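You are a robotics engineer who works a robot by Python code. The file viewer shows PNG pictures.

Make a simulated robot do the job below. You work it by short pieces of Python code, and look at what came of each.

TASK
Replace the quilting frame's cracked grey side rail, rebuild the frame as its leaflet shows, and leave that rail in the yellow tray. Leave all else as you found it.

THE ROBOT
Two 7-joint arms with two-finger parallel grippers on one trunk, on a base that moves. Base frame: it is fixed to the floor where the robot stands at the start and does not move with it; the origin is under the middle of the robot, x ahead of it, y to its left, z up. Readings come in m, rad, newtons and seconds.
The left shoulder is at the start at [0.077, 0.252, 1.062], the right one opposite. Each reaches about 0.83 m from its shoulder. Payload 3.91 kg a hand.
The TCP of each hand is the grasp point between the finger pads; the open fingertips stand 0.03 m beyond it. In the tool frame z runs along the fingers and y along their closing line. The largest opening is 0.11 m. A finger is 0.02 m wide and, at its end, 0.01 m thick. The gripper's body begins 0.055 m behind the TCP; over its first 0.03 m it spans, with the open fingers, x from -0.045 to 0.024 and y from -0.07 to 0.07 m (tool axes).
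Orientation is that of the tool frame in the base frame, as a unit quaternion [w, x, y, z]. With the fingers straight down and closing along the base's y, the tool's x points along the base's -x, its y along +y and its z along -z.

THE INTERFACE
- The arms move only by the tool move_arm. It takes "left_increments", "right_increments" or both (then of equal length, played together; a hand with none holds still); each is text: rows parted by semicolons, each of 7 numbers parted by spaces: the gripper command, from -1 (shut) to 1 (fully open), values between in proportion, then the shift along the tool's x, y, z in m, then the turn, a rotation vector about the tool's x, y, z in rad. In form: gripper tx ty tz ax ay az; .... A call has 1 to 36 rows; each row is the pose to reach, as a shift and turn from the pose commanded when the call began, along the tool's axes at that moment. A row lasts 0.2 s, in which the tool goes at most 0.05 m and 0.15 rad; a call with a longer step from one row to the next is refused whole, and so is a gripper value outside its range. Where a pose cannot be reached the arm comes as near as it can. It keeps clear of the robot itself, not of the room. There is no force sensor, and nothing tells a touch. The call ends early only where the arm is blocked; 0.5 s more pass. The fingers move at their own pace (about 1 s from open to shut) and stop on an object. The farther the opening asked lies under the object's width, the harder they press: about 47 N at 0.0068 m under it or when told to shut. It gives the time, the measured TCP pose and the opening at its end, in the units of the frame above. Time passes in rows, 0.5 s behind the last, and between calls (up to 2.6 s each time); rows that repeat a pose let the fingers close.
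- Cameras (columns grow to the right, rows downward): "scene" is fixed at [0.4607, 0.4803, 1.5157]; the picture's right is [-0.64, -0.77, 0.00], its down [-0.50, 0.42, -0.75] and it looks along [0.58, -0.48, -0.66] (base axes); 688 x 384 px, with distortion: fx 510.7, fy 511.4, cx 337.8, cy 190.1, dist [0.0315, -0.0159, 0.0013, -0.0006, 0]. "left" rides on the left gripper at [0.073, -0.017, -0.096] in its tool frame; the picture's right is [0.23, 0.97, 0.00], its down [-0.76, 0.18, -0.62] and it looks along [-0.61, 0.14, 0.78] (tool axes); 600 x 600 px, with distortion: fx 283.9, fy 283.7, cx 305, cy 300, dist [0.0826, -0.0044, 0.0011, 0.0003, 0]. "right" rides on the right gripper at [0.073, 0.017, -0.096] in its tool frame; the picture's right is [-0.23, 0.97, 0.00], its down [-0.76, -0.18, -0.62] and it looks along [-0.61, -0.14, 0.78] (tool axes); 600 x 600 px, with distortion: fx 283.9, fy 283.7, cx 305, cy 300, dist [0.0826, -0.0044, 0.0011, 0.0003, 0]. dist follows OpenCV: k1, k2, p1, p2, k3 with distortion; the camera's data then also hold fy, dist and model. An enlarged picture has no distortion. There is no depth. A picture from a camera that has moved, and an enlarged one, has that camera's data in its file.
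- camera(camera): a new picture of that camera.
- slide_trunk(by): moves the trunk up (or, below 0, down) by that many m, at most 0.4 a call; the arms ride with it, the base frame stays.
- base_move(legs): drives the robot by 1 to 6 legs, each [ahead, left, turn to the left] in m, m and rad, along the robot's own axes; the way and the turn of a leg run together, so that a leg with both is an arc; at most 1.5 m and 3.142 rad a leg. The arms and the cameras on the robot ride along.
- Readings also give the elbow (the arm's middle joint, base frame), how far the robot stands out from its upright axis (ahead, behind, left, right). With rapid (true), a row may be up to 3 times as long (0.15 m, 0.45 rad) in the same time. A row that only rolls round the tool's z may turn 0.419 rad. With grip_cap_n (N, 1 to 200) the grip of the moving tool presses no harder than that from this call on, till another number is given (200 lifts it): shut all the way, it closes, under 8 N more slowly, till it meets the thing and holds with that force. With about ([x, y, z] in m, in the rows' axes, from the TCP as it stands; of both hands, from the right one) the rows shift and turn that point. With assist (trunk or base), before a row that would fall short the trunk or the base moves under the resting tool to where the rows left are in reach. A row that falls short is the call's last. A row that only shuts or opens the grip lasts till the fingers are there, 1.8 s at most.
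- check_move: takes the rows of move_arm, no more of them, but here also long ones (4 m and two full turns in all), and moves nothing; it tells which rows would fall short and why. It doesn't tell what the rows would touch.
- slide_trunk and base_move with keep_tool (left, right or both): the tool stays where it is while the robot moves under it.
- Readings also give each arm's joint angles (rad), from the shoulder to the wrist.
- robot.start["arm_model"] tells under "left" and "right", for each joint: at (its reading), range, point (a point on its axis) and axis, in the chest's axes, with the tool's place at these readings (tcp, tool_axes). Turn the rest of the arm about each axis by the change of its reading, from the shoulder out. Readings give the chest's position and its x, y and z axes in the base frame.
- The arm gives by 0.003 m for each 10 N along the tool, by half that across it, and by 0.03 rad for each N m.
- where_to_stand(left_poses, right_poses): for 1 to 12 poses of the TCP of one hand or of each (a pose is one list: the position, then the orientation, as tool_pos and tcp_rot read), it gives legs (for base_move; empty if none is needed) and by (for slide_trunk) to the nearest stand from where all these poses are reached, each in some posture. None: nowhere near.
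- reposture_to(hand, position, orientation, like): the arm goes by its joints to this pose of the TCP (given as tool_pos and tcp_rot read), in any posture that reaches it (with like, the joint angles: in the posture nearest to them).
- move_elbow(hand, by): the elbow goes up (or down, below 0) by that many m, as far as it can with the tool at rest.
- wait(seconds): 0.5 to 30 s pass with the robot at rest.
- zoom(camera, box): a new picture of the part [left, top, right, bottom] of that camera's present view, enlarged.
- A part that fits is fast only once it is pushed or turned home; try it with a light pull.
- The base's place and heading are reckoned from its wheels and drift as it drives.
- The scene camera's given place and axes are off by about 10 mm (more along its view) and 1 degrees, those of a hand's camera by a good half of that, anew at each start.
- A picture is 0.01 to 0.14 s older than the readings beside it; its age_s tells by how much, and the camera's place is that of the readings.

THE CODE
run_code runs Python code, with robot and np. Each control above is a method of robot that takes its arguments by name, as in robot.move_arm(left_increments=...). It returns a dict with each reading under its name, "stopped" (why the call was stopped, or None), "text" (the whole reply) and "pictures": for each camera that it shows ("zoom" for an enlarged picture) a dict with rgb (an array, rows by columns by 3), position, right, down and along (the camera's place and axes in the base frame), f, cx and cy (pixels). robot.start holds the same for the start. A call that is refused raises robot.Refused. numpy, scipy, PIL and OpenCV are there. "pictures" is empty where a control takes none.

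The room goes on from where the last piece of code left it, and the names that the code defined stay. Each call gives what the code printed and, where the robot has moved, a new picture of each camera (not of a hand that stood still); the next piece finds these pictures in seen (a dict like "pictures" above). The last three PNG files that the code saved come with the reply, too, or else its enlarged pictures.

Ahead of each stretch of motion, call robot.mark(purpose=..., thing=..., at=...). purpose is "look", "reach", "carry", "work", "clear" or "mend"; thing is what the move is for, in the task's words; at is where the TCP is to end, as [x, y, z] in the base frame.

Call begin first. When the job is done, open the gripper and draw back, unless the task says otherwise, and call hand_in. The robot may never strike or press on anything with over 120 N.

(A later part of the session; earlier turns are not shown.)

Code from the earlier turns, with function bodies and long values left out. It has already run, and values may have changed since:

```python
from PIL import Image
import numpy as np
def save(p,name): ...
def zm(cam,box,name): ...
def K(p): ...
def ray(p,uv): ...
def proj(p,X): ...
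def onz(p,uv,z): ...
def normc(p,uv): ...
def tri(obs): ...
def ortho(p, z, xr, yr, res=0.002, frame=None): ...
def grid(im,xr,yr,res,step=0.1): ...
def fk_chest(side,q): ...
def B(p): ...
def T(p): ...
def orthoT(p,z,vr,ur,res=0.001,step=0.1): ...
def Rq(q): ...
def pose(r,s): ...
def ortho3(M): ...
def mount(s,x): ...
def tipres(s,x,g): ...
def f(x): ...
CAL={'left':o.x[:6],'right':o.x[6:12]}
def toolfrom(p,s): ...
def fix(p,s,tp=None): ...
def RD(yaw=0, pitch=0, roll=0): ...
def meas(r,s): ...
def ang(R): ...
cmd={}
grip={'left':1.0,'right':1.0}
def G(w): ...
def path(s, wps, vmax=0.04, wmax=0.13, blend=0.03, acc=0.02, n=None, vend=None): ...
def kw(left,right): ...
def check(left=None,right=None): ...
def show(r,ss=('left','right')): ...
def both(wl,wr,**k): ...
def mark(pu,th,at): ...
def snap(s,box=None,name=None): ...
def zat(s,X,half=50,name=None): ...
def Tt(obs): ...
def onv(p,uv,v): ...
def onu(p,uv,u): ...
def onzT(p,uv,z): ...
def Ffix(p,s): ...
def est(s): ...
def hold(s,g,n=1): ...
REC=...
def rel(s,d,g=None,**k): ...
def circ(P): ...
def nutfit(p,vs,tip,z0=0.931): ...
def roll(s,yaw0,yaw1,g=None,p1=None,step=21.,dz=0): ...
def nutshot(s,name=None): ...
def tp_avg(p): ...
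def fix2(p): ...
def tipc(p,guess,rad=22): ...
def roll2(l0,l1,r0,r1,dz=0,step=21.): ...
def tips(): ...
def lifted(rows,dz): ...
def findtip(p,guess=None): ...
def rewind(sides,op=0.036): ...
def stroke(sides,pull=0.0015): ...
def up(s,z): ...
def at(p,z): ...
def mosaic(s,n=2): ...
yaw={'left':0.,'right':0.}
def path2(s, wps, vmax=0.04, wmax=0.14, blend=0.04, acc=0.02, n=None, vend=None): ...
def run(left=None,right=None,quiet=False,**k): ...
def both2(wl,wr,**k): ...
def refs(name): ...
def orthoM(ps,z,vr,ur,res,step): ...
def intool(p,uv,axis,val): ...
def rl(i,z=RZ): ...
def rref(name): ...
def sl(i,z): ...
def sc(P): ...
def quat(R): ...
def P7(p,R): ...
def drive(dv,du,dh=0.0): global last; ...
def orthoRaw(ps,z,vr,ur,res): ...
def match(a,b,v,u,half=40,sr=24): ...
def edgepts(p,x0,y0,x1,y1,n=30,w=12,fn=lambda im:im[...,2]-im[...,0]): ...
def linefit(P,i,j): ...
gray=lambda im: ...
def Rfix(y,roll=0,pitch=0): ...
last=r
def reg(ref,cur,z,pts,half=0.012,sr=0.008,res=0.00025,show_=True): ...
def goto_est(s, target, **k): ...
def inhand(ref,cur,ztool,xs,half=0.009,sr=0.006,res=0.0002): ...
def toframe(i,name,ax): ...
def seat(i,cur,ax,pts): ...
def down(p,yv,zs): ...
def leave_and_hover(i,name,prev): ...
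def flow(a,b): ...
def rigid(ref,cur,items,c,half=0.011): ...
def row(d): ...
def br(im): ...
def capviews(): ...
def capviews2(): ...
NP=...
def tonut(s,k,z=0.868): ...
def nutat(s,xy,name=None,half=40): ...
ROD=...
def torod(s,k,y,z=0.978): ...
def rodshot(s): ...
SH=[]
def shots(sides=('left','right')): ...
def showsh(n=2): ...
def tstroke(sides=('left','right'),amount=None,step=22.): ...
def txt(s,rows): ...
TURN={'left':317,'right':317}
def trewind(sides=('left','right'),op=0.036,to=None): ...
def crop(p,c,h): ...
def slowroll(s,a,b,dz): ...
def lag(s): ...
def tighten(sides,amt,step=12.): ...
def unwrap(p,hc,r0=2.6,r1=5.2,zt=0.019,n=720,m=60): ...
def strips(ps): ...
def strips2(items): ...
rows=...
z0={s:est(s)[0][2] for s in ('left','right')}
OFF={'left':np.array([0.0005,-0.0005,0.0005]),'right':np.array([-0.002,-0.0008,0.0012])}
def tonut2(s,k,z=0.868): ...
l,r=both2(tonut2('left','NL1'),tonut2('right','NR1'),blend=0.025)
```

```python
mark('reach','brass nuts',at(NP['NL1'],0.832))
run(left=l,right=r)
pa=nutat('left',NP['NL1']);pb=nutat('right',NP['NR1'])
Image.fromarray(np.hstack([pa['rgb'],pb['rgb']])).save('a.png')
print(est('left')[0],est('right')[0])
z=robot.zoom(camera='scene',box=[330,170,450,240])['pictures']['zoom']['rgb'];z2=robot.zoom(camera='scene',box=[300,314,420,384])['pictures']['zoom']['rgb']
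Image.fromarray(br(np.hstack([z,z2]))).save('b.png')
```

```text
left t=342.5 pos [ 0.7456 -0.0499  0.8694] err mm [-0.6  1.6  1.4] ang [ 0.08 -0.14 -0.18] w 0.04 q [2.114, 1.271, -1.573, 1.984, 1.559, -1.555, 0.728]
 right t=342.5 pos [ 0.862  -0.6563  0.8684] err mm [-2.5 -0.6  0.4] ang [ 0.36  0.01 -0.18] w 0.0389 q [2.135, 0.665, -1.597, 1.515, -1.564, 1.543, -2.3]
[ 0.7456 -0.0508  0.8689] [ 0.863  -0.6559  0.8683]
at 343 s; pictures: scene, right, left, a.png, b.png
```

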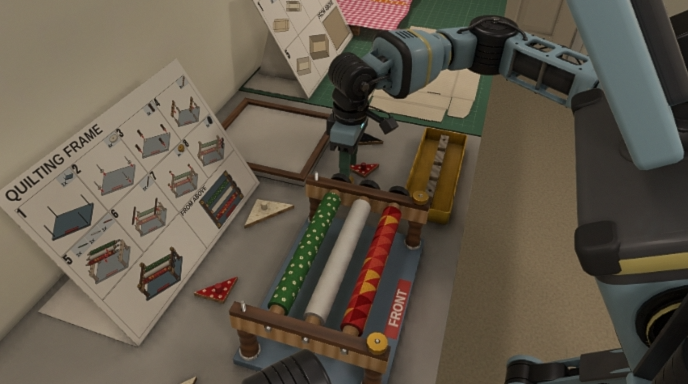

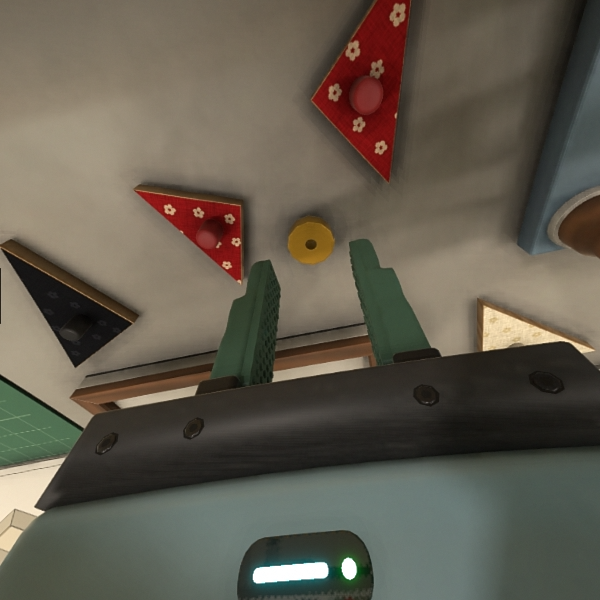

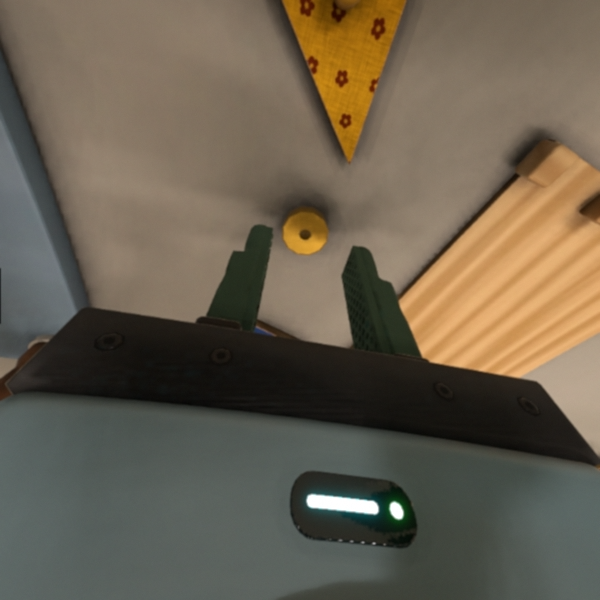

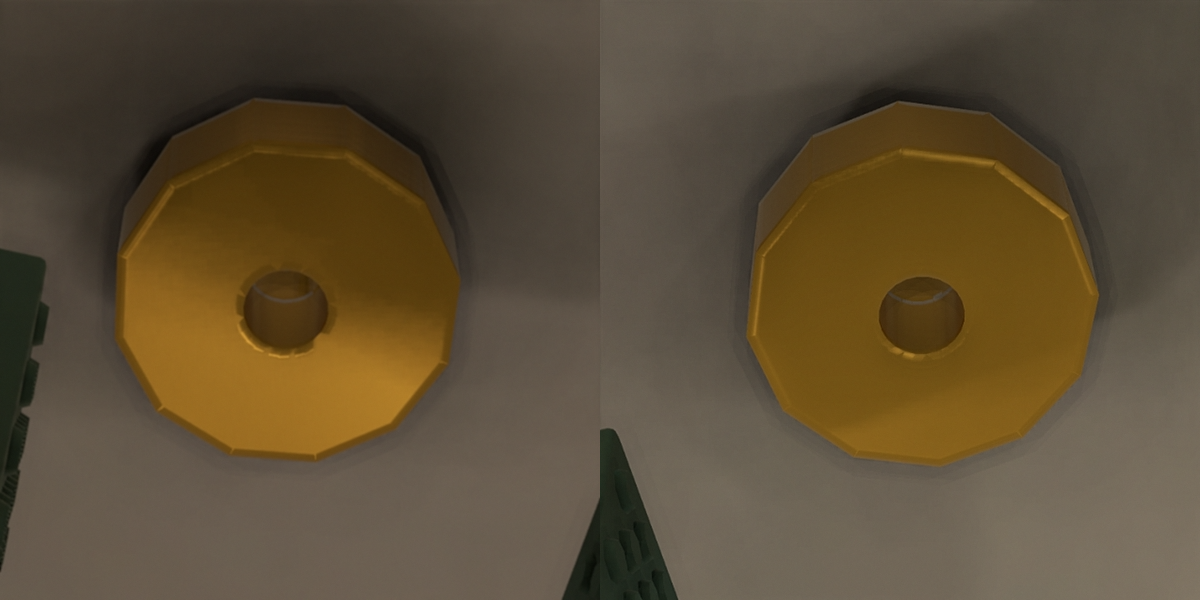

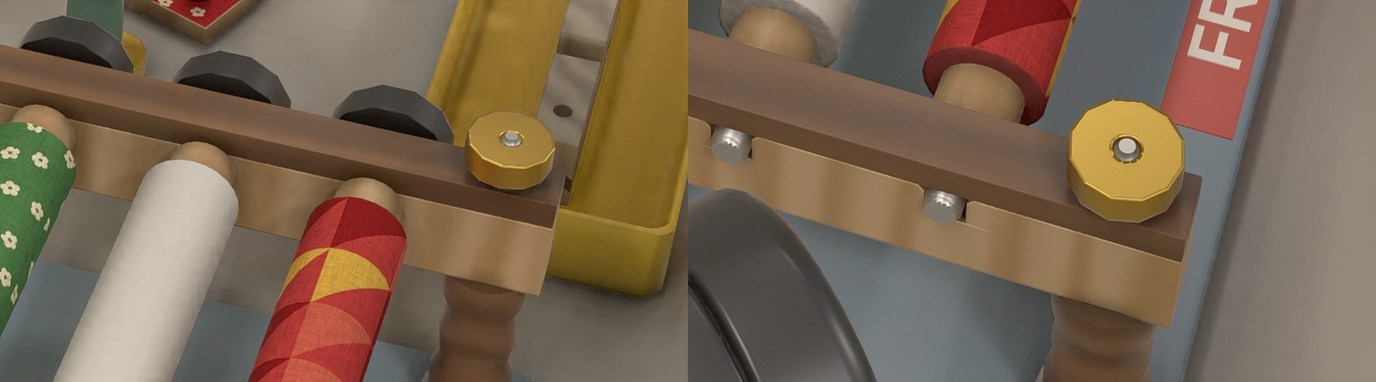

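```python
REFXY={'left':np.array([-0.0007,0]),'right':np.array([0.0001,0.00035])}
tg={}
for s,p,h in (('left',pa,(286,309.5)),('right',pb,(321.5,315))):
    t=est(s)[0];H=intool(p,np.array([h],float),2,t[2]-0.8135)[0];d=H[:2]-REFXY[s];print(s,(H*1000).round(2))
    tg[s]=t[:2]+[-d[0],d[1]];print(' target reading',tg[s],'cmd',cmd[s][0])
pl=at(tg['left'],0)-[0.0001,-0.0003,0];pr=at(tg['right'],0)-[-0.0017,-0.0005,0]
l,r=both2([(at(pl,0.855),0,G(0.04)),(at(pl,0.8315),0,G(0.04))],[(at(pr,0.855),0,G(0.04)),(at(pr,0.8303),0,G(0.04))],vmax=0.015,acc=0.008)
run(left=l,right=r)
o=tips();print(est('left')[0],est('right')[0])
```

```text
left [-2.33 -1.82 55.43]
 target reading [ 0.7473 -0.0526] cmd [ 0.7462 -0.0515  0.868 ]
right [ 0.24 -0.22 54.8 ]
 target reading [ 0.8628 -0.6565] cmd [ 0.8645 -0.6557  0.868 ]
 left t=344.0 pos [ 0.7492 -0.053   0.8322] err mm [ 2.  -0.7  0.7] ang [ 0.08 -0.14 -0.18] w 0.04 q [2.126, 1.255, -1.684, 1.972, 1.52, -1.461, 0.733]
 right t=344.0 pos [ 0.8633 -0.6569  0.8319] err mm [-1.2 -0.9  1.6] ang [ 0.22 -0.07 -0.44] w 0.0389 q [2.103, 0.663, -1.641, 1.515, -1.588, 1.475, -2.297]
[ 0.7494 -0.0525  0.8318] [ 0.8625 -0.6563  0.8319]
at 344 s; pictures: scene, right, left, a.png
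```

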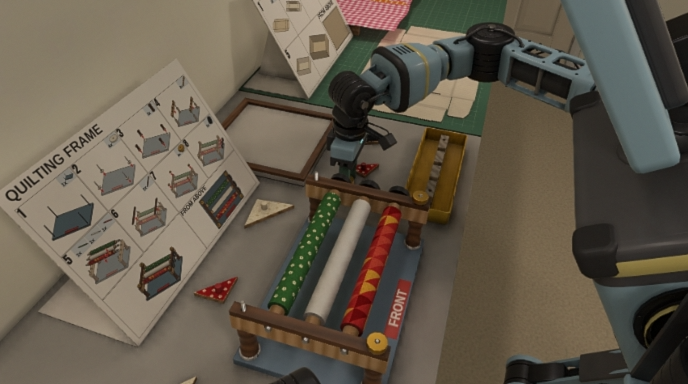

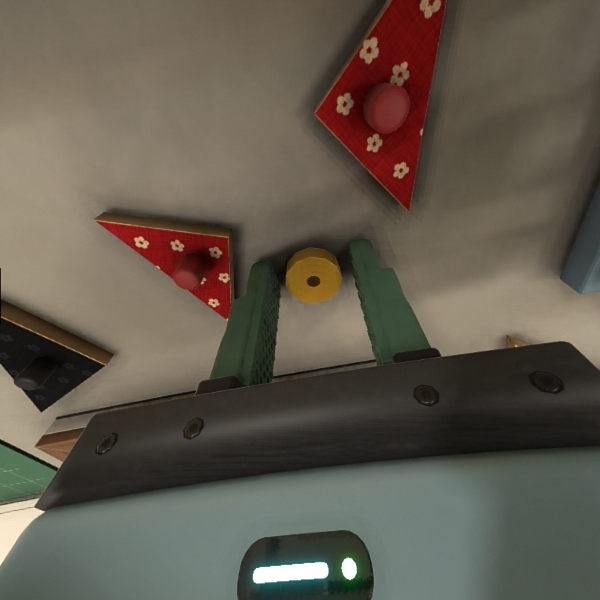

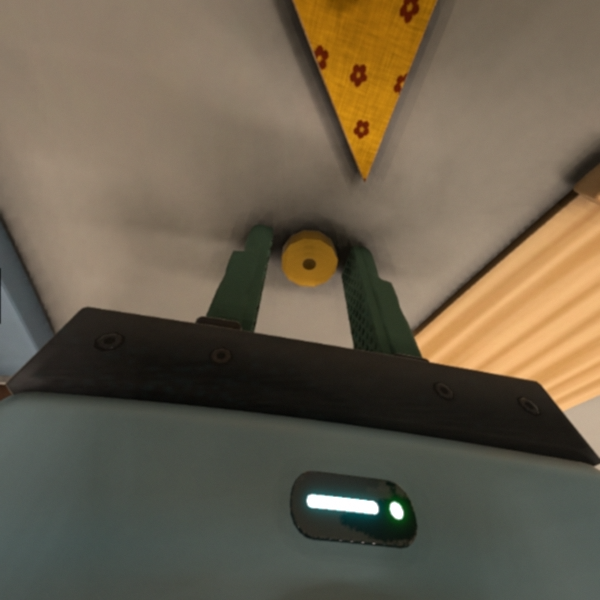

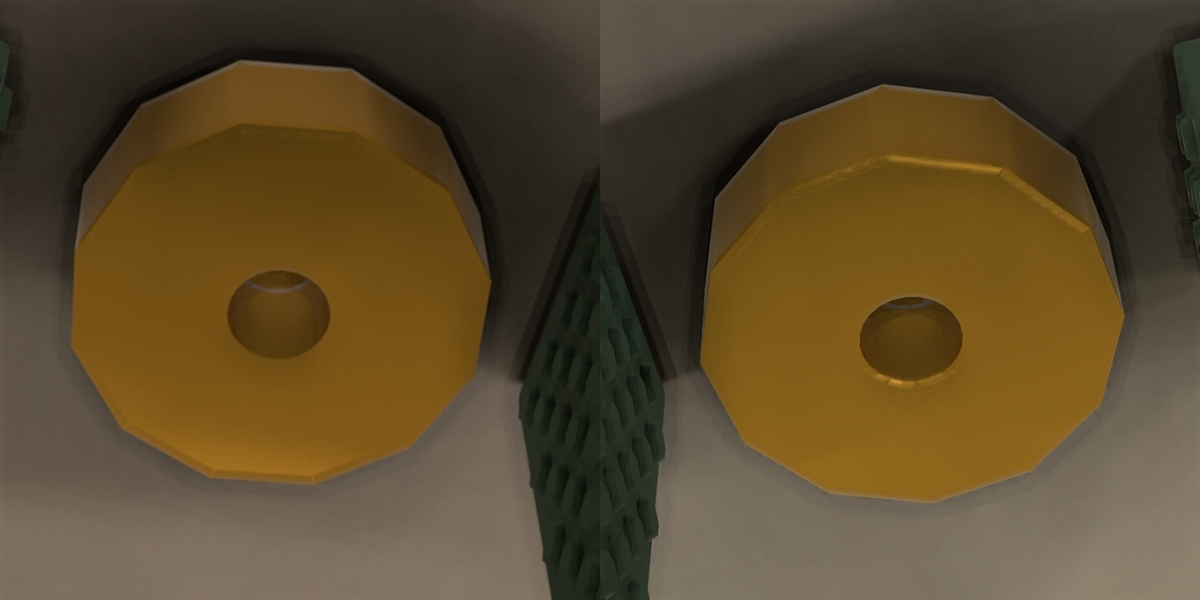

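```python
pl=cmd['left'][0]+[-0.0017,0,0];pr=cmd['right'][0]+[0.0008,0,0]
run(left=[(pl,RD(0),G(0.037)),(pl,RD(0),G(0.034)),(pl,RD(0),-1)],right=[(pr,RD(0),G(0.037)),(pr,RD(0),G(0.034)),(pr,RD(0),-1)])
o=tips()
ROD['BL']=np.array([0.8838,-0.2150]);ROD['BR']=np.array([0.8835,-0.5146])
OFF={'left':np.array([0.0003,0.0,0.001]),'right':np.array([-0.0015,0.0003,0.002])}
YW={'left':(-222,98),'right':(-285,35)}
def torod(s,k,y,z=0.978):
    p=at(ROD[k],0)-OFF[s];p0=cmd[s][0]
    return [(at(p0,0.90),None,None),(at(p0,0.992)*0.85+at(p,0.992)*0.15,yaw[s]+(y-yaw[s])*0.35,None),(at(p,0.994),y,None),(at(p,z-OFF[s][2]),y,None)]
l,r=both2(torod('left','BL',98),torod('right','BR',35),blend=0.03,vend=0.008)
print(len(l))
ex=lambda rows,s:rows+[(at(rows[-1][0],0.955),RD(y),-1) for y in np.linspace(YW[s][1],YW[s][0],5)]
check(ex(l,'left'),ex(r,'right'))
for a,b in zip(l,r): print(a[0].round(3),b[0].round(3))
```

```text
left t=345.0 pos [ 0.7461 -0.0537  0.833 ] err mm [ 0.6 -1.4  1.5] ang [ 0.08 -0.14 -0.18] w 0.0264 q [2.128, 1.258, -1.682, 1.977, 1.522, -1.463, 0.735]
 right t=345.0 pos [ 0.8647 -0.6565  0.8316] err mm [-0.6 -0.5  1.3] ang [ 0.22 -0.07 -0.44] w 0.0247 q [2.101, 0.661, -1.641, 1.508, -1.588, 1.475, -2.302]
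18
every row is in reach
[ 0.745 -0.052  0.843] [ 0.865 -0.656  0.835]
[ 0.745 -0.052  0.872] [ 0.865 -0.656  0.846]
[ 0.748 -0.055  0.91 ] [ 0.865 -0.656  0.864]
[ 0.752 -0.061  0.931] [ 0.865 -0.655  0.887]
[ 0.757 -0.066  0.952] [ 0.866 -0.653  0.91 ]
[ 0.762 -0.071  0.972] [ 0.866 -0.648  0.933]
[ 0.768 -0.079  0.988] [ 0.867 -0.643  0.956]
[ 0.781 -0.094  0.992] [ 0.868 -0.635  0.978]
[ 0.795 -0.111  0.992] [ 0.871 -0.617  0.991]
[ 0.809 -0.127  0.993] [ 0.874 -0.594  0.993]
[ 0.823 -0.144  0.993] [ 0.877 -0.573  0.993]
[ 0.837 -0.16   0.993] [ 0.879 -0.555  0.993]
[ 0.851 -0.177  0.993] [ 0.882 -0.54   0.994]
[ 0.864 -0.192  0.994] [ 0.883 -0.527  0.993]
[ 0.874 -0.203  0.994] [ 0.885 -0.517  0.989]
[ 0.881 -0.212  0.992] [ 0.885 -0.515  0.983]
[ 0.884 -0.215  0.982] [ 0.885 -0.515  0.978]
[ 0.884 -0.215  0.977] [ 0.885 -0.515  0.976]
at 345 s; pictures: scene, right, left, a.png
```

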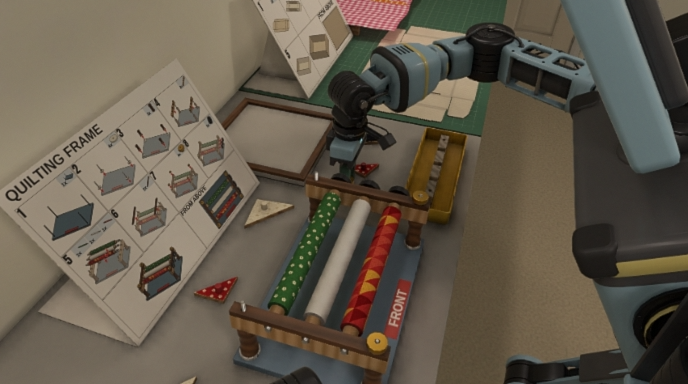

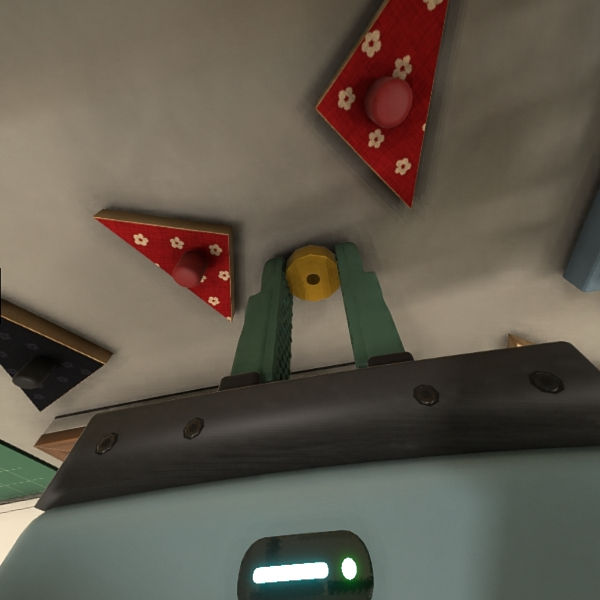

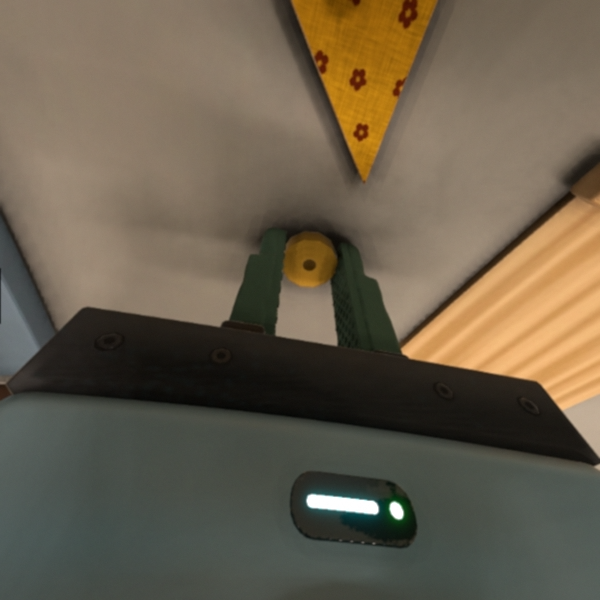

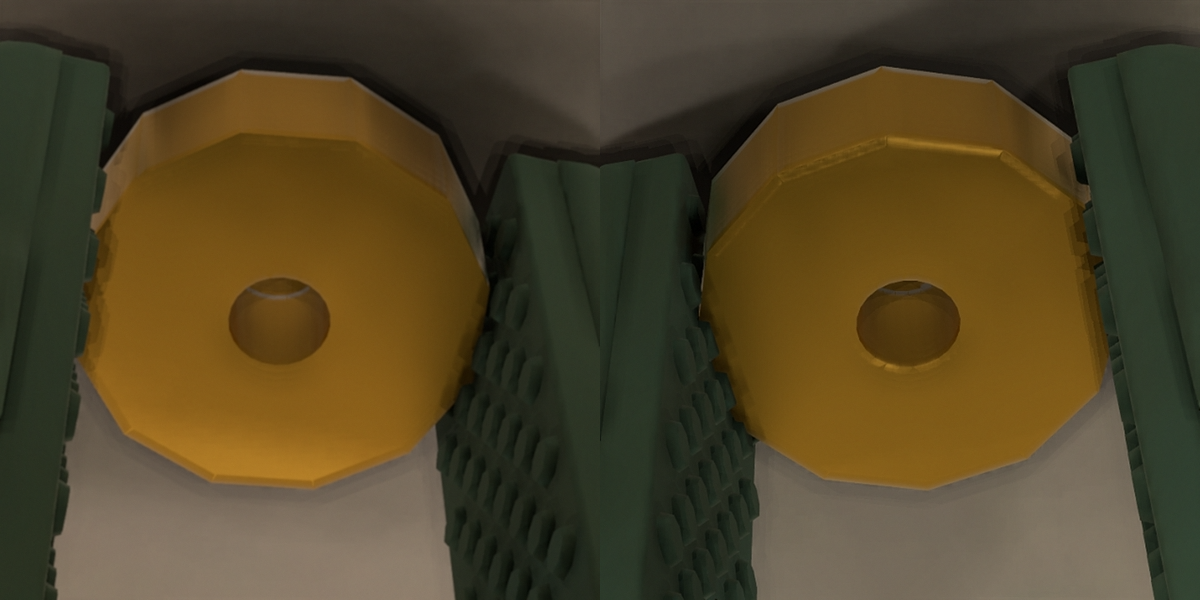

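```python
mark('carry','brass nuts',at(ROD['BL'],0.958))
run(left=l,right=r)
o=[nutshot('left'),nutshot('right')]
Image.fromarray(np.vstack([np.hstack([x['rgb'] for x in o]),np.hstack([REC['hovBL']['z']['rgb'],REC['hovBR']['z']['rgb']])])).save('a.png')
ro=[rodshot('left'),rodshot('right')];Image.fromarray(br(np.hstack([x['rgb'] for x in ro]))).save('b.png')
print(est('left')[0],est('right')[0])
print(last['left joints allow a turn about the tool\'s z of'],last['right joints allow a turn about the tool\'s z of'])
```

```text
left t=349.1 pos [ 0.8834 -0.2149  0.9778] err mm [-0.1  0.1  0.8] ang [-0.21 -0.09 97.79] w 0.0264 q [2.325, 0.604, -1.574, 1.393, 1.707, -1.703, 2.517]
 right t=349.1 pos [ 0.8846 -0.5156  0.9795] err mm [-0.4 -0.7  3.5] ang [-0.09  0.06 34.5 ] w 0.0247 q [2.281, 0.264, -1.501, 1.206, -1.473, 1.726, -2.803]
[ 0.8835 -0.2152  0.9777] [ 0.8848 -0.5151  0.979 ]
[5.411, -0.524] [5.934, -0.175]
at 349 s; pictures: scene, right, left, a.png, b.png
```

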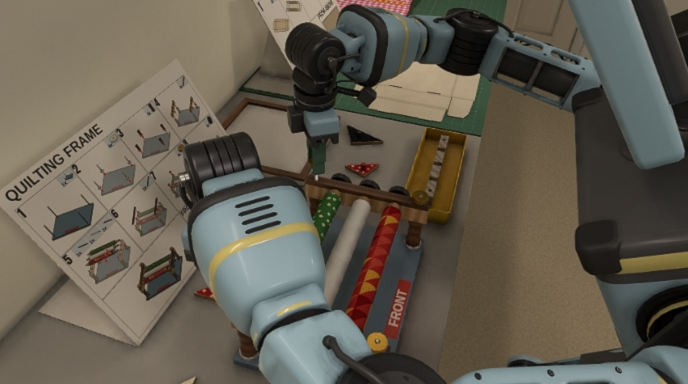

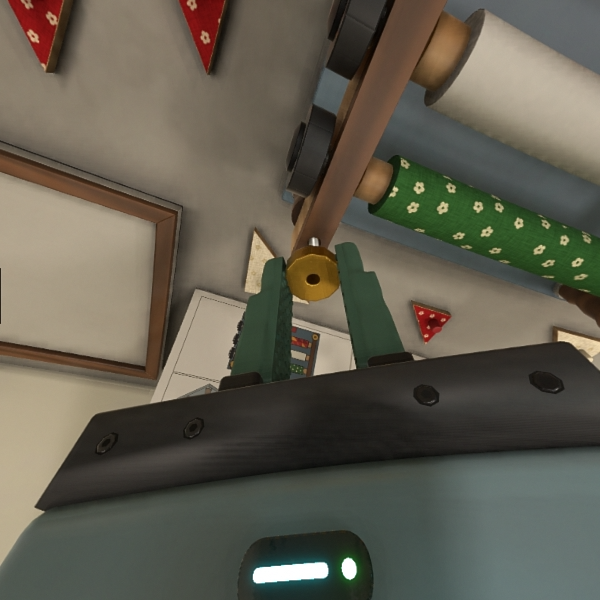

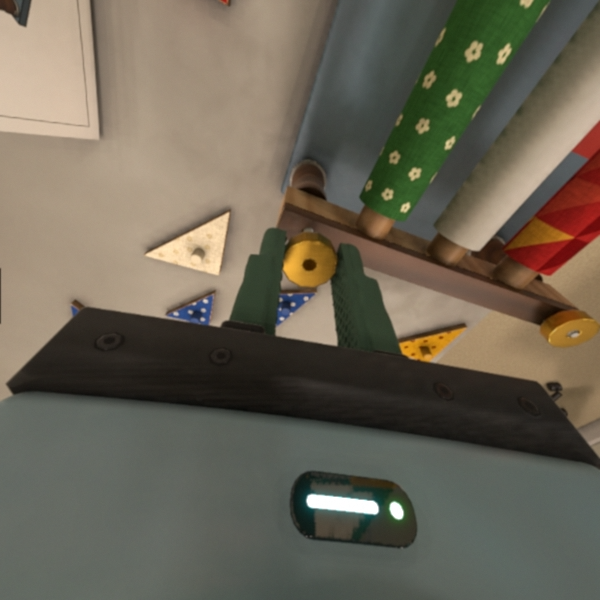

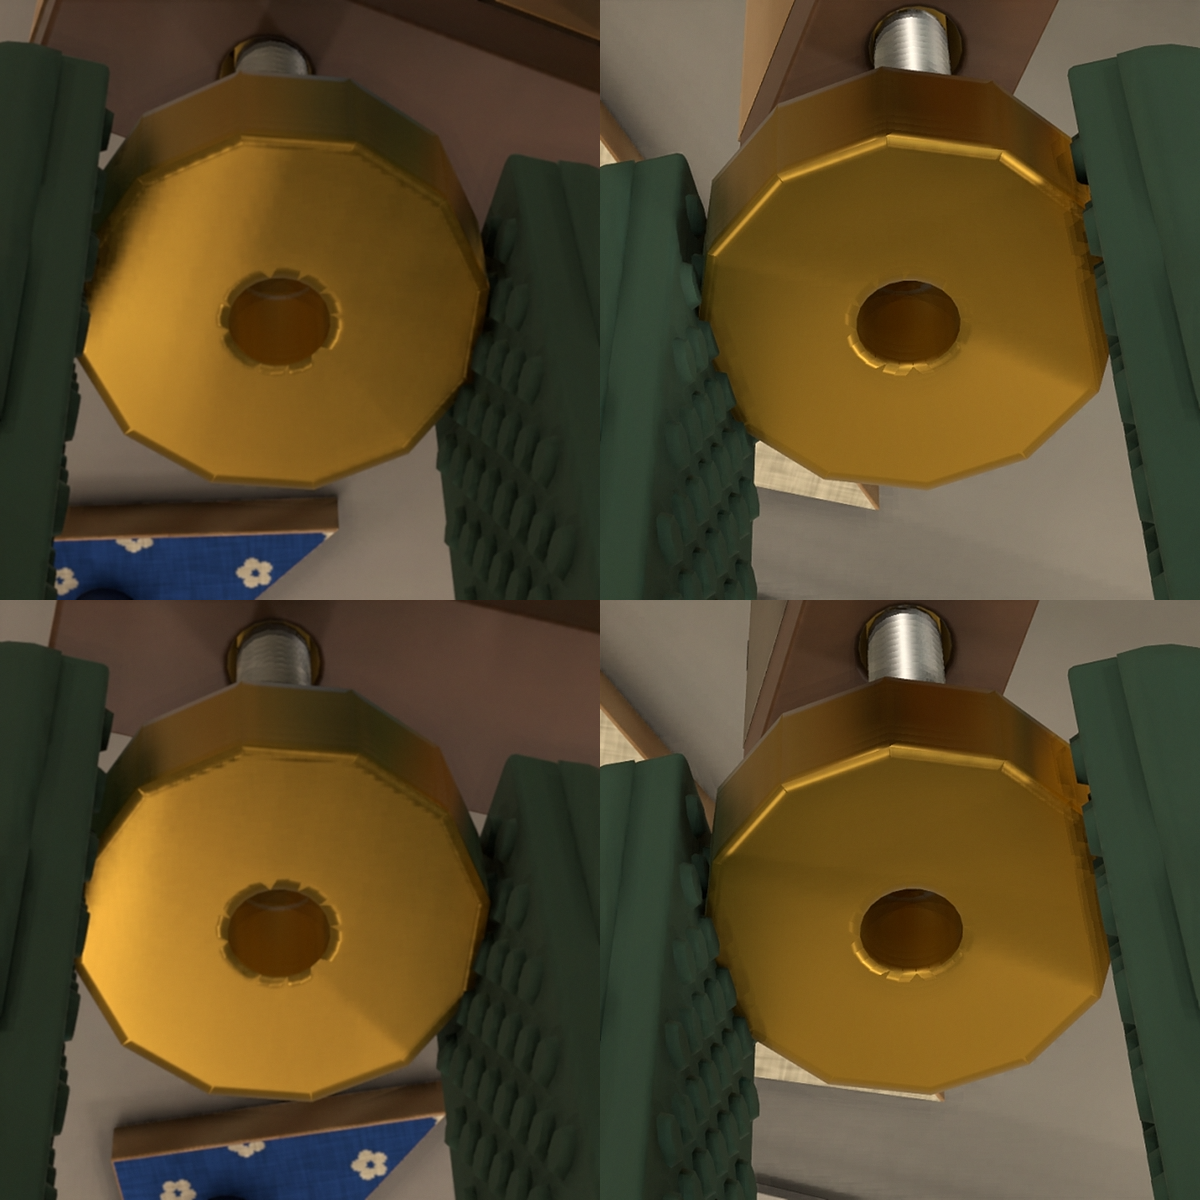

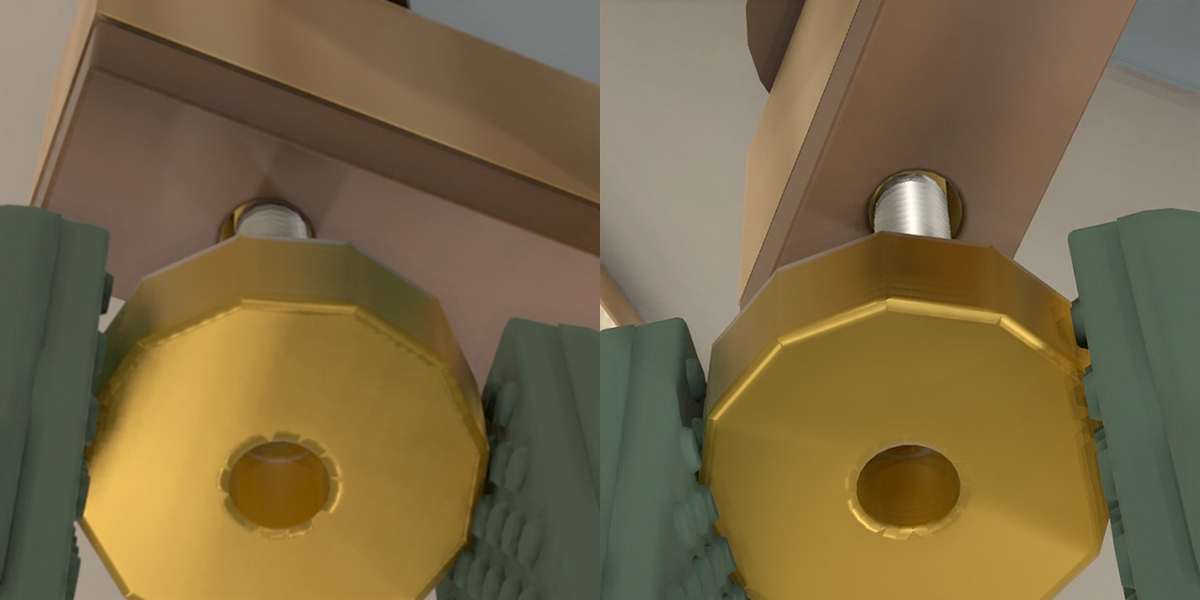

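```python
def rodoff(s,p,edge,hole,z,yw,zn=0.0185):
    E=intool(p,np.array([edge],float),2,z-0.9194)[0];H=intool(p,np.array([hole],float),2,zn)[0]
    m=mount(s,CAL[s])[0];d=E[:2]-m[:2];C=E[:2]+d/np.linalg.norm(d)*0.003
    dt=np.r_[C-H[:2],0];dT=RD(yw)@dt
    print(s,'rod',(C*1000).round(2),'nut',(H[:2]*1000).round(2),'table mm',(dT[:2]*1000).round(2));return dT[:2]
print('front');rodoff('left',o[0],(290,34),(278,335),0.9787,85);rodoff('right',o[1],(293,-2),(307,321),0.9798,62)
print('refs');rodoff('left',o[0],(274,24),(281,333),0.9779,90);rodoff('right',o[1],(306,7),(312,331),0.9783,30)
print('now');dl=rodoff('left',o[0],(272,40),(279,321),0.9777,98,0.0192);dr=rodoff('right',o[1],(312,9),(308,323),0.979,35)
```

```text
front
left rod [-1.29  1.42] nut [-0.93 -0.05] table mm [-1.43  0.48]
right rod [-0.2   0.04] nut [0.7  0.23] table mm [0.58 0.71]
refs
left rod [-0.44 -0.15] nut [-0.74  0.1 ] table mm [ 0.26 -0.3 ]
right rod [-0.47  1.03] nut [-0.13  0.37] table mm [-0.03  0.75]
now
left rod [-1.68 -0.02] nut [-0.31 -0.13] table mm [-0.3   1.34]
right rod [-1.09  1.41] nut [0.53 0.26] table mm [0.67 1.88]
at 349 s; pictures: none, as the robot has not moved
```

```python
pl=cmd['left'][0]+[-0.0005,0.0007,0];pr=cmd['right'][0]+[0.0002,0.0013,0]
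l,r=both2([(at(pl,0.974),),(at(pl,0.9660),)],[(at(pr,0.973),),(at(pr,0.9640),)],vmax=0.005,acc=0.004)
run(left=l,right=r)
el,er=est('left')[0],est('right')[0];print(el,er)
if el[2]<0.9683 and er[2]<0.9685:
    l,r=both2([(at(pl,0.9558),)],[(at(pr,0.9538),)],vmax=0.005,acc=0.004)
    run(left=l,right=r);print(est('left')[0],est('right')[0])
o=[nutshot('left'),nutshot('right')]
Image.fromarray(np.hstack([x['rgb'] for x in o])).save('a.png')
```

```text
left t=350.4 pos [ 0.8842 -0.2146  0.9668] err mm [ 1.2 -0.3  0.8] ang [-0.21 -0.09 97.79] w 0.0264 q [2.323, 0.609, -1.604, 1.403, 1.71, -1.672, 2.519]
 right t=350.4 pos [ 0.8838 -0.514   0.9664] err mm [-1.4 -0.4  2.4] ang [-0.03  0.16 34.5 ] w 0.0247 q [2.264, 0.264, -1.508, 1.211, -1.484, 1.71, -2.8]
[ 0.8844 -0.2146  0.9666] [ 0.8848 -0.514   0.9663]
 left t=351.3 pos [ 0.8841 -0.214   0.9585] err mm [1.1 0.3 2.7] ang [-0.21 -0.09 97.79] w 0.0263 q [2.307, 0.613, -1.606, 1.408, 1.7, -1.66, 2.52]
 right t=351.3 pos [ 0.8854 -0.5142  0.9572] err mm [ 0.2 -0.6  3.4] ang [ 0.06  0.09 34.5 ] w 0.0247 q [2.248, 0.267, -1.513, 1.22, -1.491, 1.696, -2.796]
[ 0.884  -0.2142  0.9585] [ 0.8852 -0.514   0.9575]
at 351 s; pictures: scene, right, left, a.png
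```

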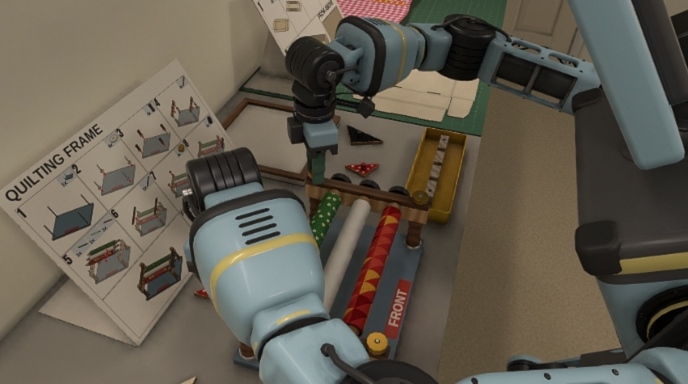

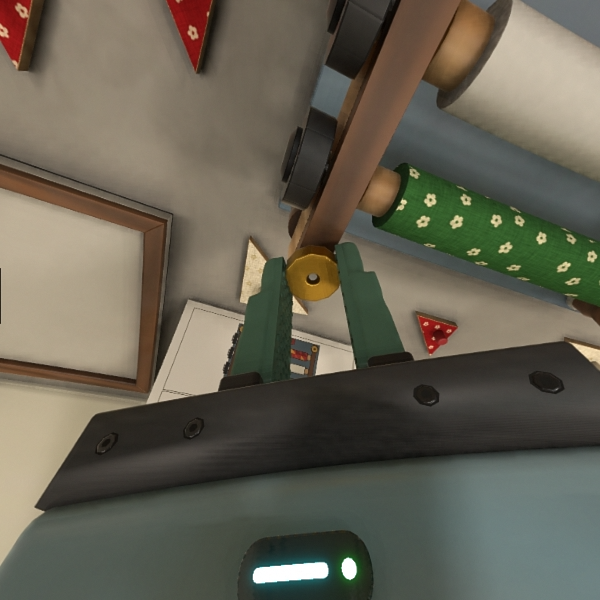

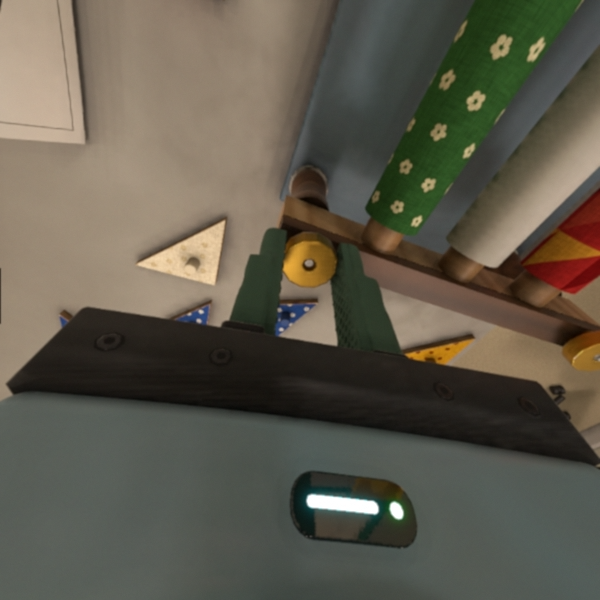

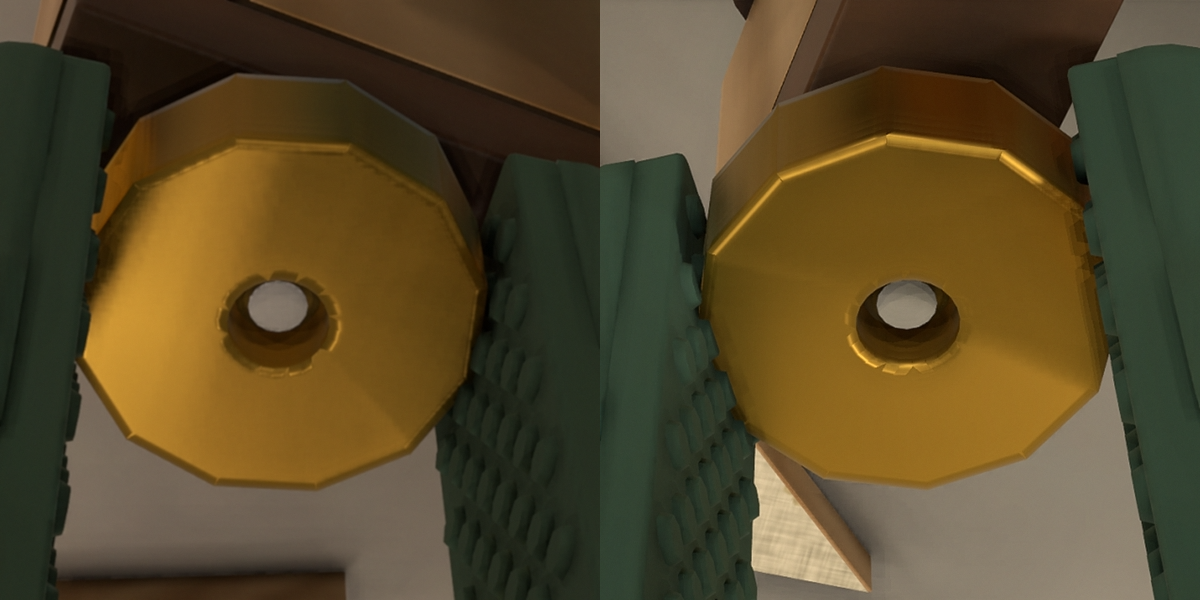

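```python
YW={'left':(-218,118),'right':(-294,42)}
r_=robot.check_move(**kw(roll('left',98,-218,step=22)+[(cmd['left'][0],RD(y),1) for y in (-130,-40,50,118)],roll('right',35,-294,step=22)+[(cmd['right'][0],RD(y),1) for y in (-210,-130,-40,42)]));print(r_['text'])
if 'every row' in r_['text']:
    mark('work','brass nuts',at(ROD['BL'],0.954))
    TURN={'left':0,'right':0};shots()
    n=17
    def rollN(s,a,b,n,dz):
        w=np.ones(n);w[0]=w[-1]=0.5;f_=np.cumsum(w)/w.sum();p0=cmd[s][0]
        return [(p0+[0,0,dz*t],RD(a+(b-a)*t),grip[s]) for t in f_]
    run(left=rollN('left',98,-218,16,-0.0009),right=rollN('right',35,-294,16,-0.0009));TURN={'left':316,'right':329}
    shots();showsh(2)
    for d in SH[-2:]: print([findtip(d[s]) for s in d])
    print(est('left')[0],est('right')[0],lag('left'),lag('right'))
```

```text
every row is in reach
 left t=355.1 pos [ 0.8837 -0.215   0.9567] err mm [ 0.7 -0.7  1.8] ang [ -0.     0.11 141.4 ] w 0.0249 q [2.211, 0.613, -1.461, 1.41, 1.614, -1.735, -2.993]
 right t=355.1 pos [ 0.8842 -0.5148  0.9568] err mm [-1.  -1.2  3.9] ang [ 0.    0.   65.67] w 0.0247 q [2.428, 0.251, -1.831, 1.225, -1.236, 1.503, 2.906]
[array([277.33, 305.98]), array([306.38, 305.41])]
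[array([280.58, 302.54]), array([306.97, 311.34])]
[ 0.8838 -0.2147  0.9572] [ 0.8839 -0.5134  0.9567] -0.6003237369682211 -0.3323627433430829
at 355 s; pictures: scene, right, left, a.png
```

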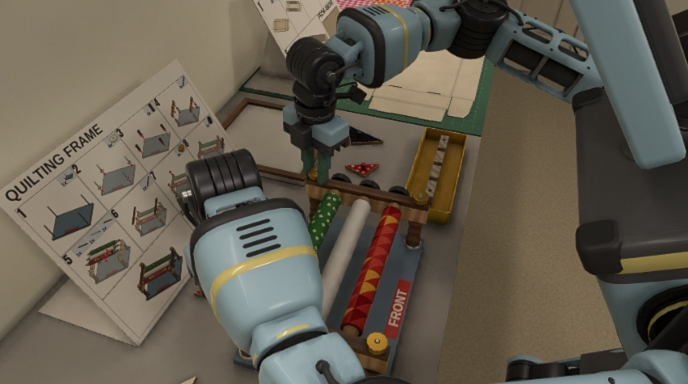

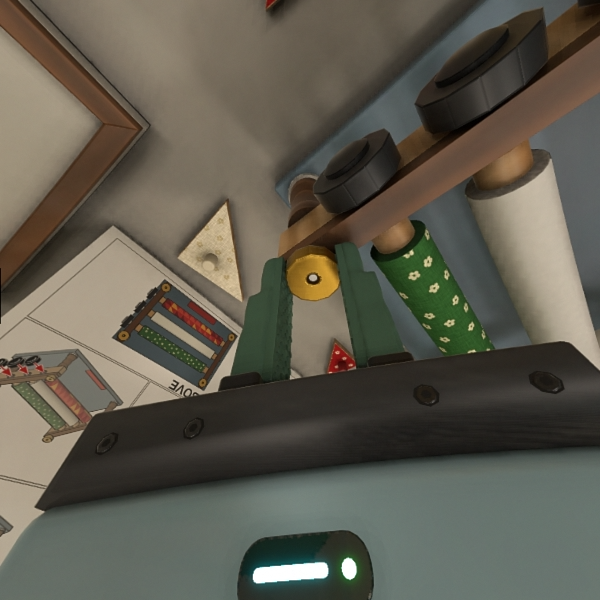

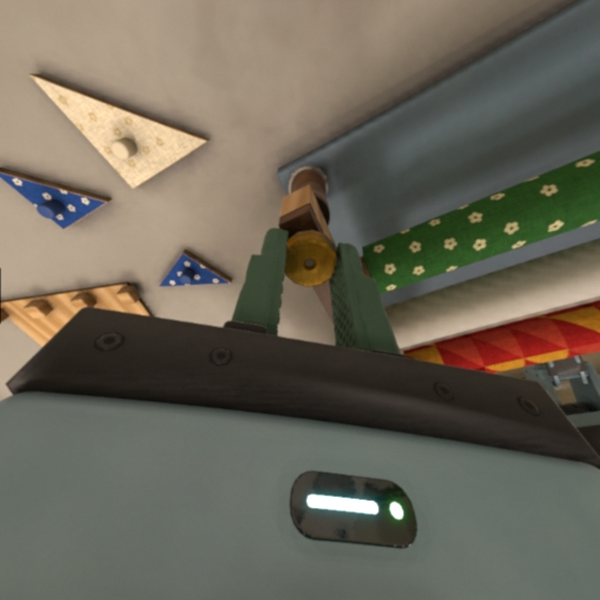

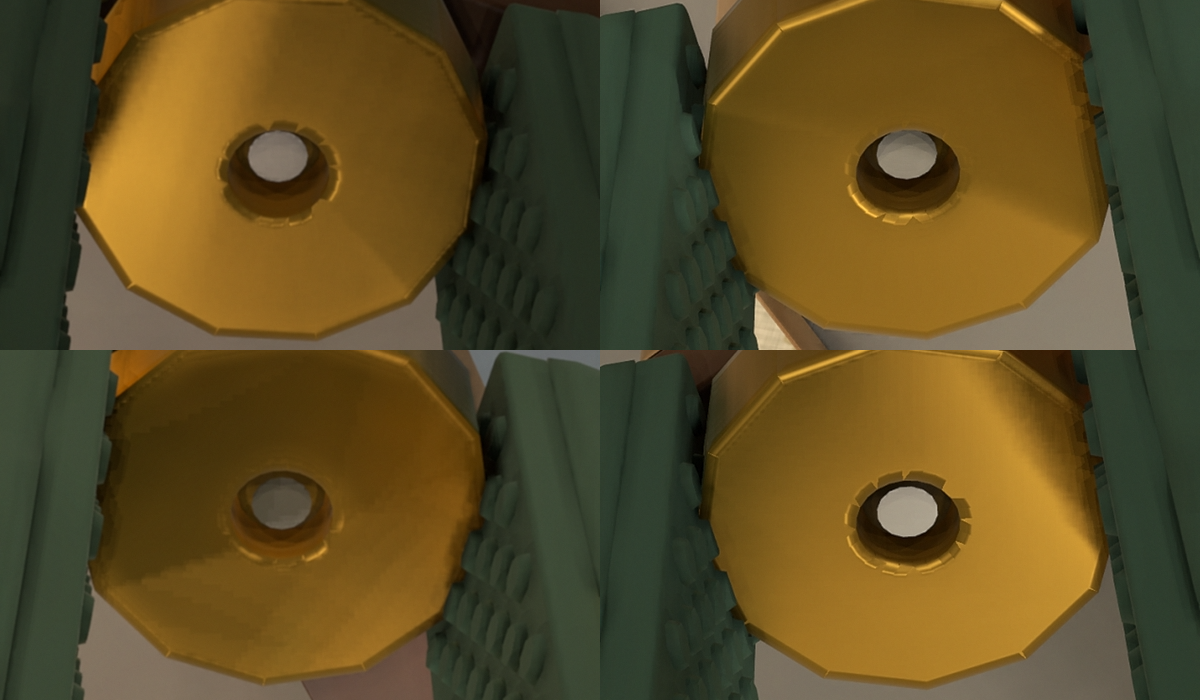

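```python
YW={'left':(-215,119),'right':(-294,41)}
ZC={'left':np.array([0.8831,-0.2143,0.9555]),'right':np.array([0.8852,-0.5136,0.9540])}
for i in range(2):
    trewind();shots()
    if max(abs(lag('left')),abs(lag('right')))>2: print('short',last['text']);break
    run(left=rollN('left',119,-215,16,-0.0009),right=rollN('right',41,-294,16,-0.0009));TURN['left']+=334;TURN['right']+=335
    shots()
    t0=[findtip(SH[-2][s]) for s in ('left','right')];t1=[findtip(SH[-1][s]) for s in ('left','right')];print(t0,t1,TURN,lag('left'),lag('right'))
    for s in ZC: ZC[s][2]-=0.0008
    if max(abs(lag('left')),abs(lag('right')))>2: print('short',last['text']);break
showsh(4)
```

```text
left t=359.6 pos [ 0.8848 -0.2139  0.9553] err mm [ 1.7  0.4 -0.2] ang [  0.11   0.03 119.03] w 0.0268 q [2.323, 0.611, -1.621, 1.405, 1.716, -1.655, 2.889]
 right t=359.6 pos [ 0.8843 -0.5152  0.9569] err mm [-0.9 -1.6  2.9] ang [ 0.07  0.09 40.99] w 0.0268 q [2.257, 0.271, -1.513, 1.225, -1.485, 1.696, -2.909]
 left t=363.6 pos [ 0.8849 -0.2148  0.9555] err mm [ 1.8 -0.5  0.9] ang [  0.23   0.12 144.95] w 0.0268 q [2.22, 0.611, -1.475, 1.407, 1.623, -1.728, -2.934]
 right t=363.6 pos [ 0.8849 -0.515   0.9549] err mm [-0.3 -1.4  1.8] ang [ 0.09  0.07 65.59] w 0.0268 q [2.417, 0.253, -1.808, 1.225, -1.253, 1.518, 2.911]
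[array([278.98, 322.54]), array([307.72, 313.14])] [array([279.24, 329.96]), array([308.39, 321.75])] {'left': 650, 'right': 664} -0.04564484461184293 -0.40631398608911695
 left t=368.7 pos [ 0.8842 -0.2142  0.9571] err mm [1.1 0.1 2.4] ang [  0.08   0.14 118.81] w 0.0248 q [2.314, 0.613, -1.618, 1.405, 1.714, -1.653, 2.883]
 right t=368.7 pos [ 0.8853 -0.5149  0.9549] err mm [ 0.1 -1.3  1.7] ang [-0.02  0.16 40.99] w 0.025 q [2.257, 0.269, -1.529, 1.223, -1.48, 1.684, -2.909]
 left t=372.4 pos [ 0.8841 -0.2142  0.9556] err mm [1.  0.1 1.8] ang [  0.11   0.23 144.61] w 0.0248 q [2.218, 0.611, -1.461, 1.408, 1.618, -1.737, -2.939]
 right t=372.4 pos [ 0.8843 -0.513   0.9551] err mm [-0.9  0.6  2.8] ang [ 0.07 -0.09 65.34] w 0.025 q [2.416, 0.257, -1.799, 1.227, -1.26, 1.52, 2.916]
[array([279.14, 311.34]), array([306.94, 316.43])] [array([279.38, 316.1 ]), array([307.44, 324.66])] {'left': 984, 'right': 999} -0.3893817565390236 -0.6553160372386628
at 372 s; pictures: scene, left, a.png
```

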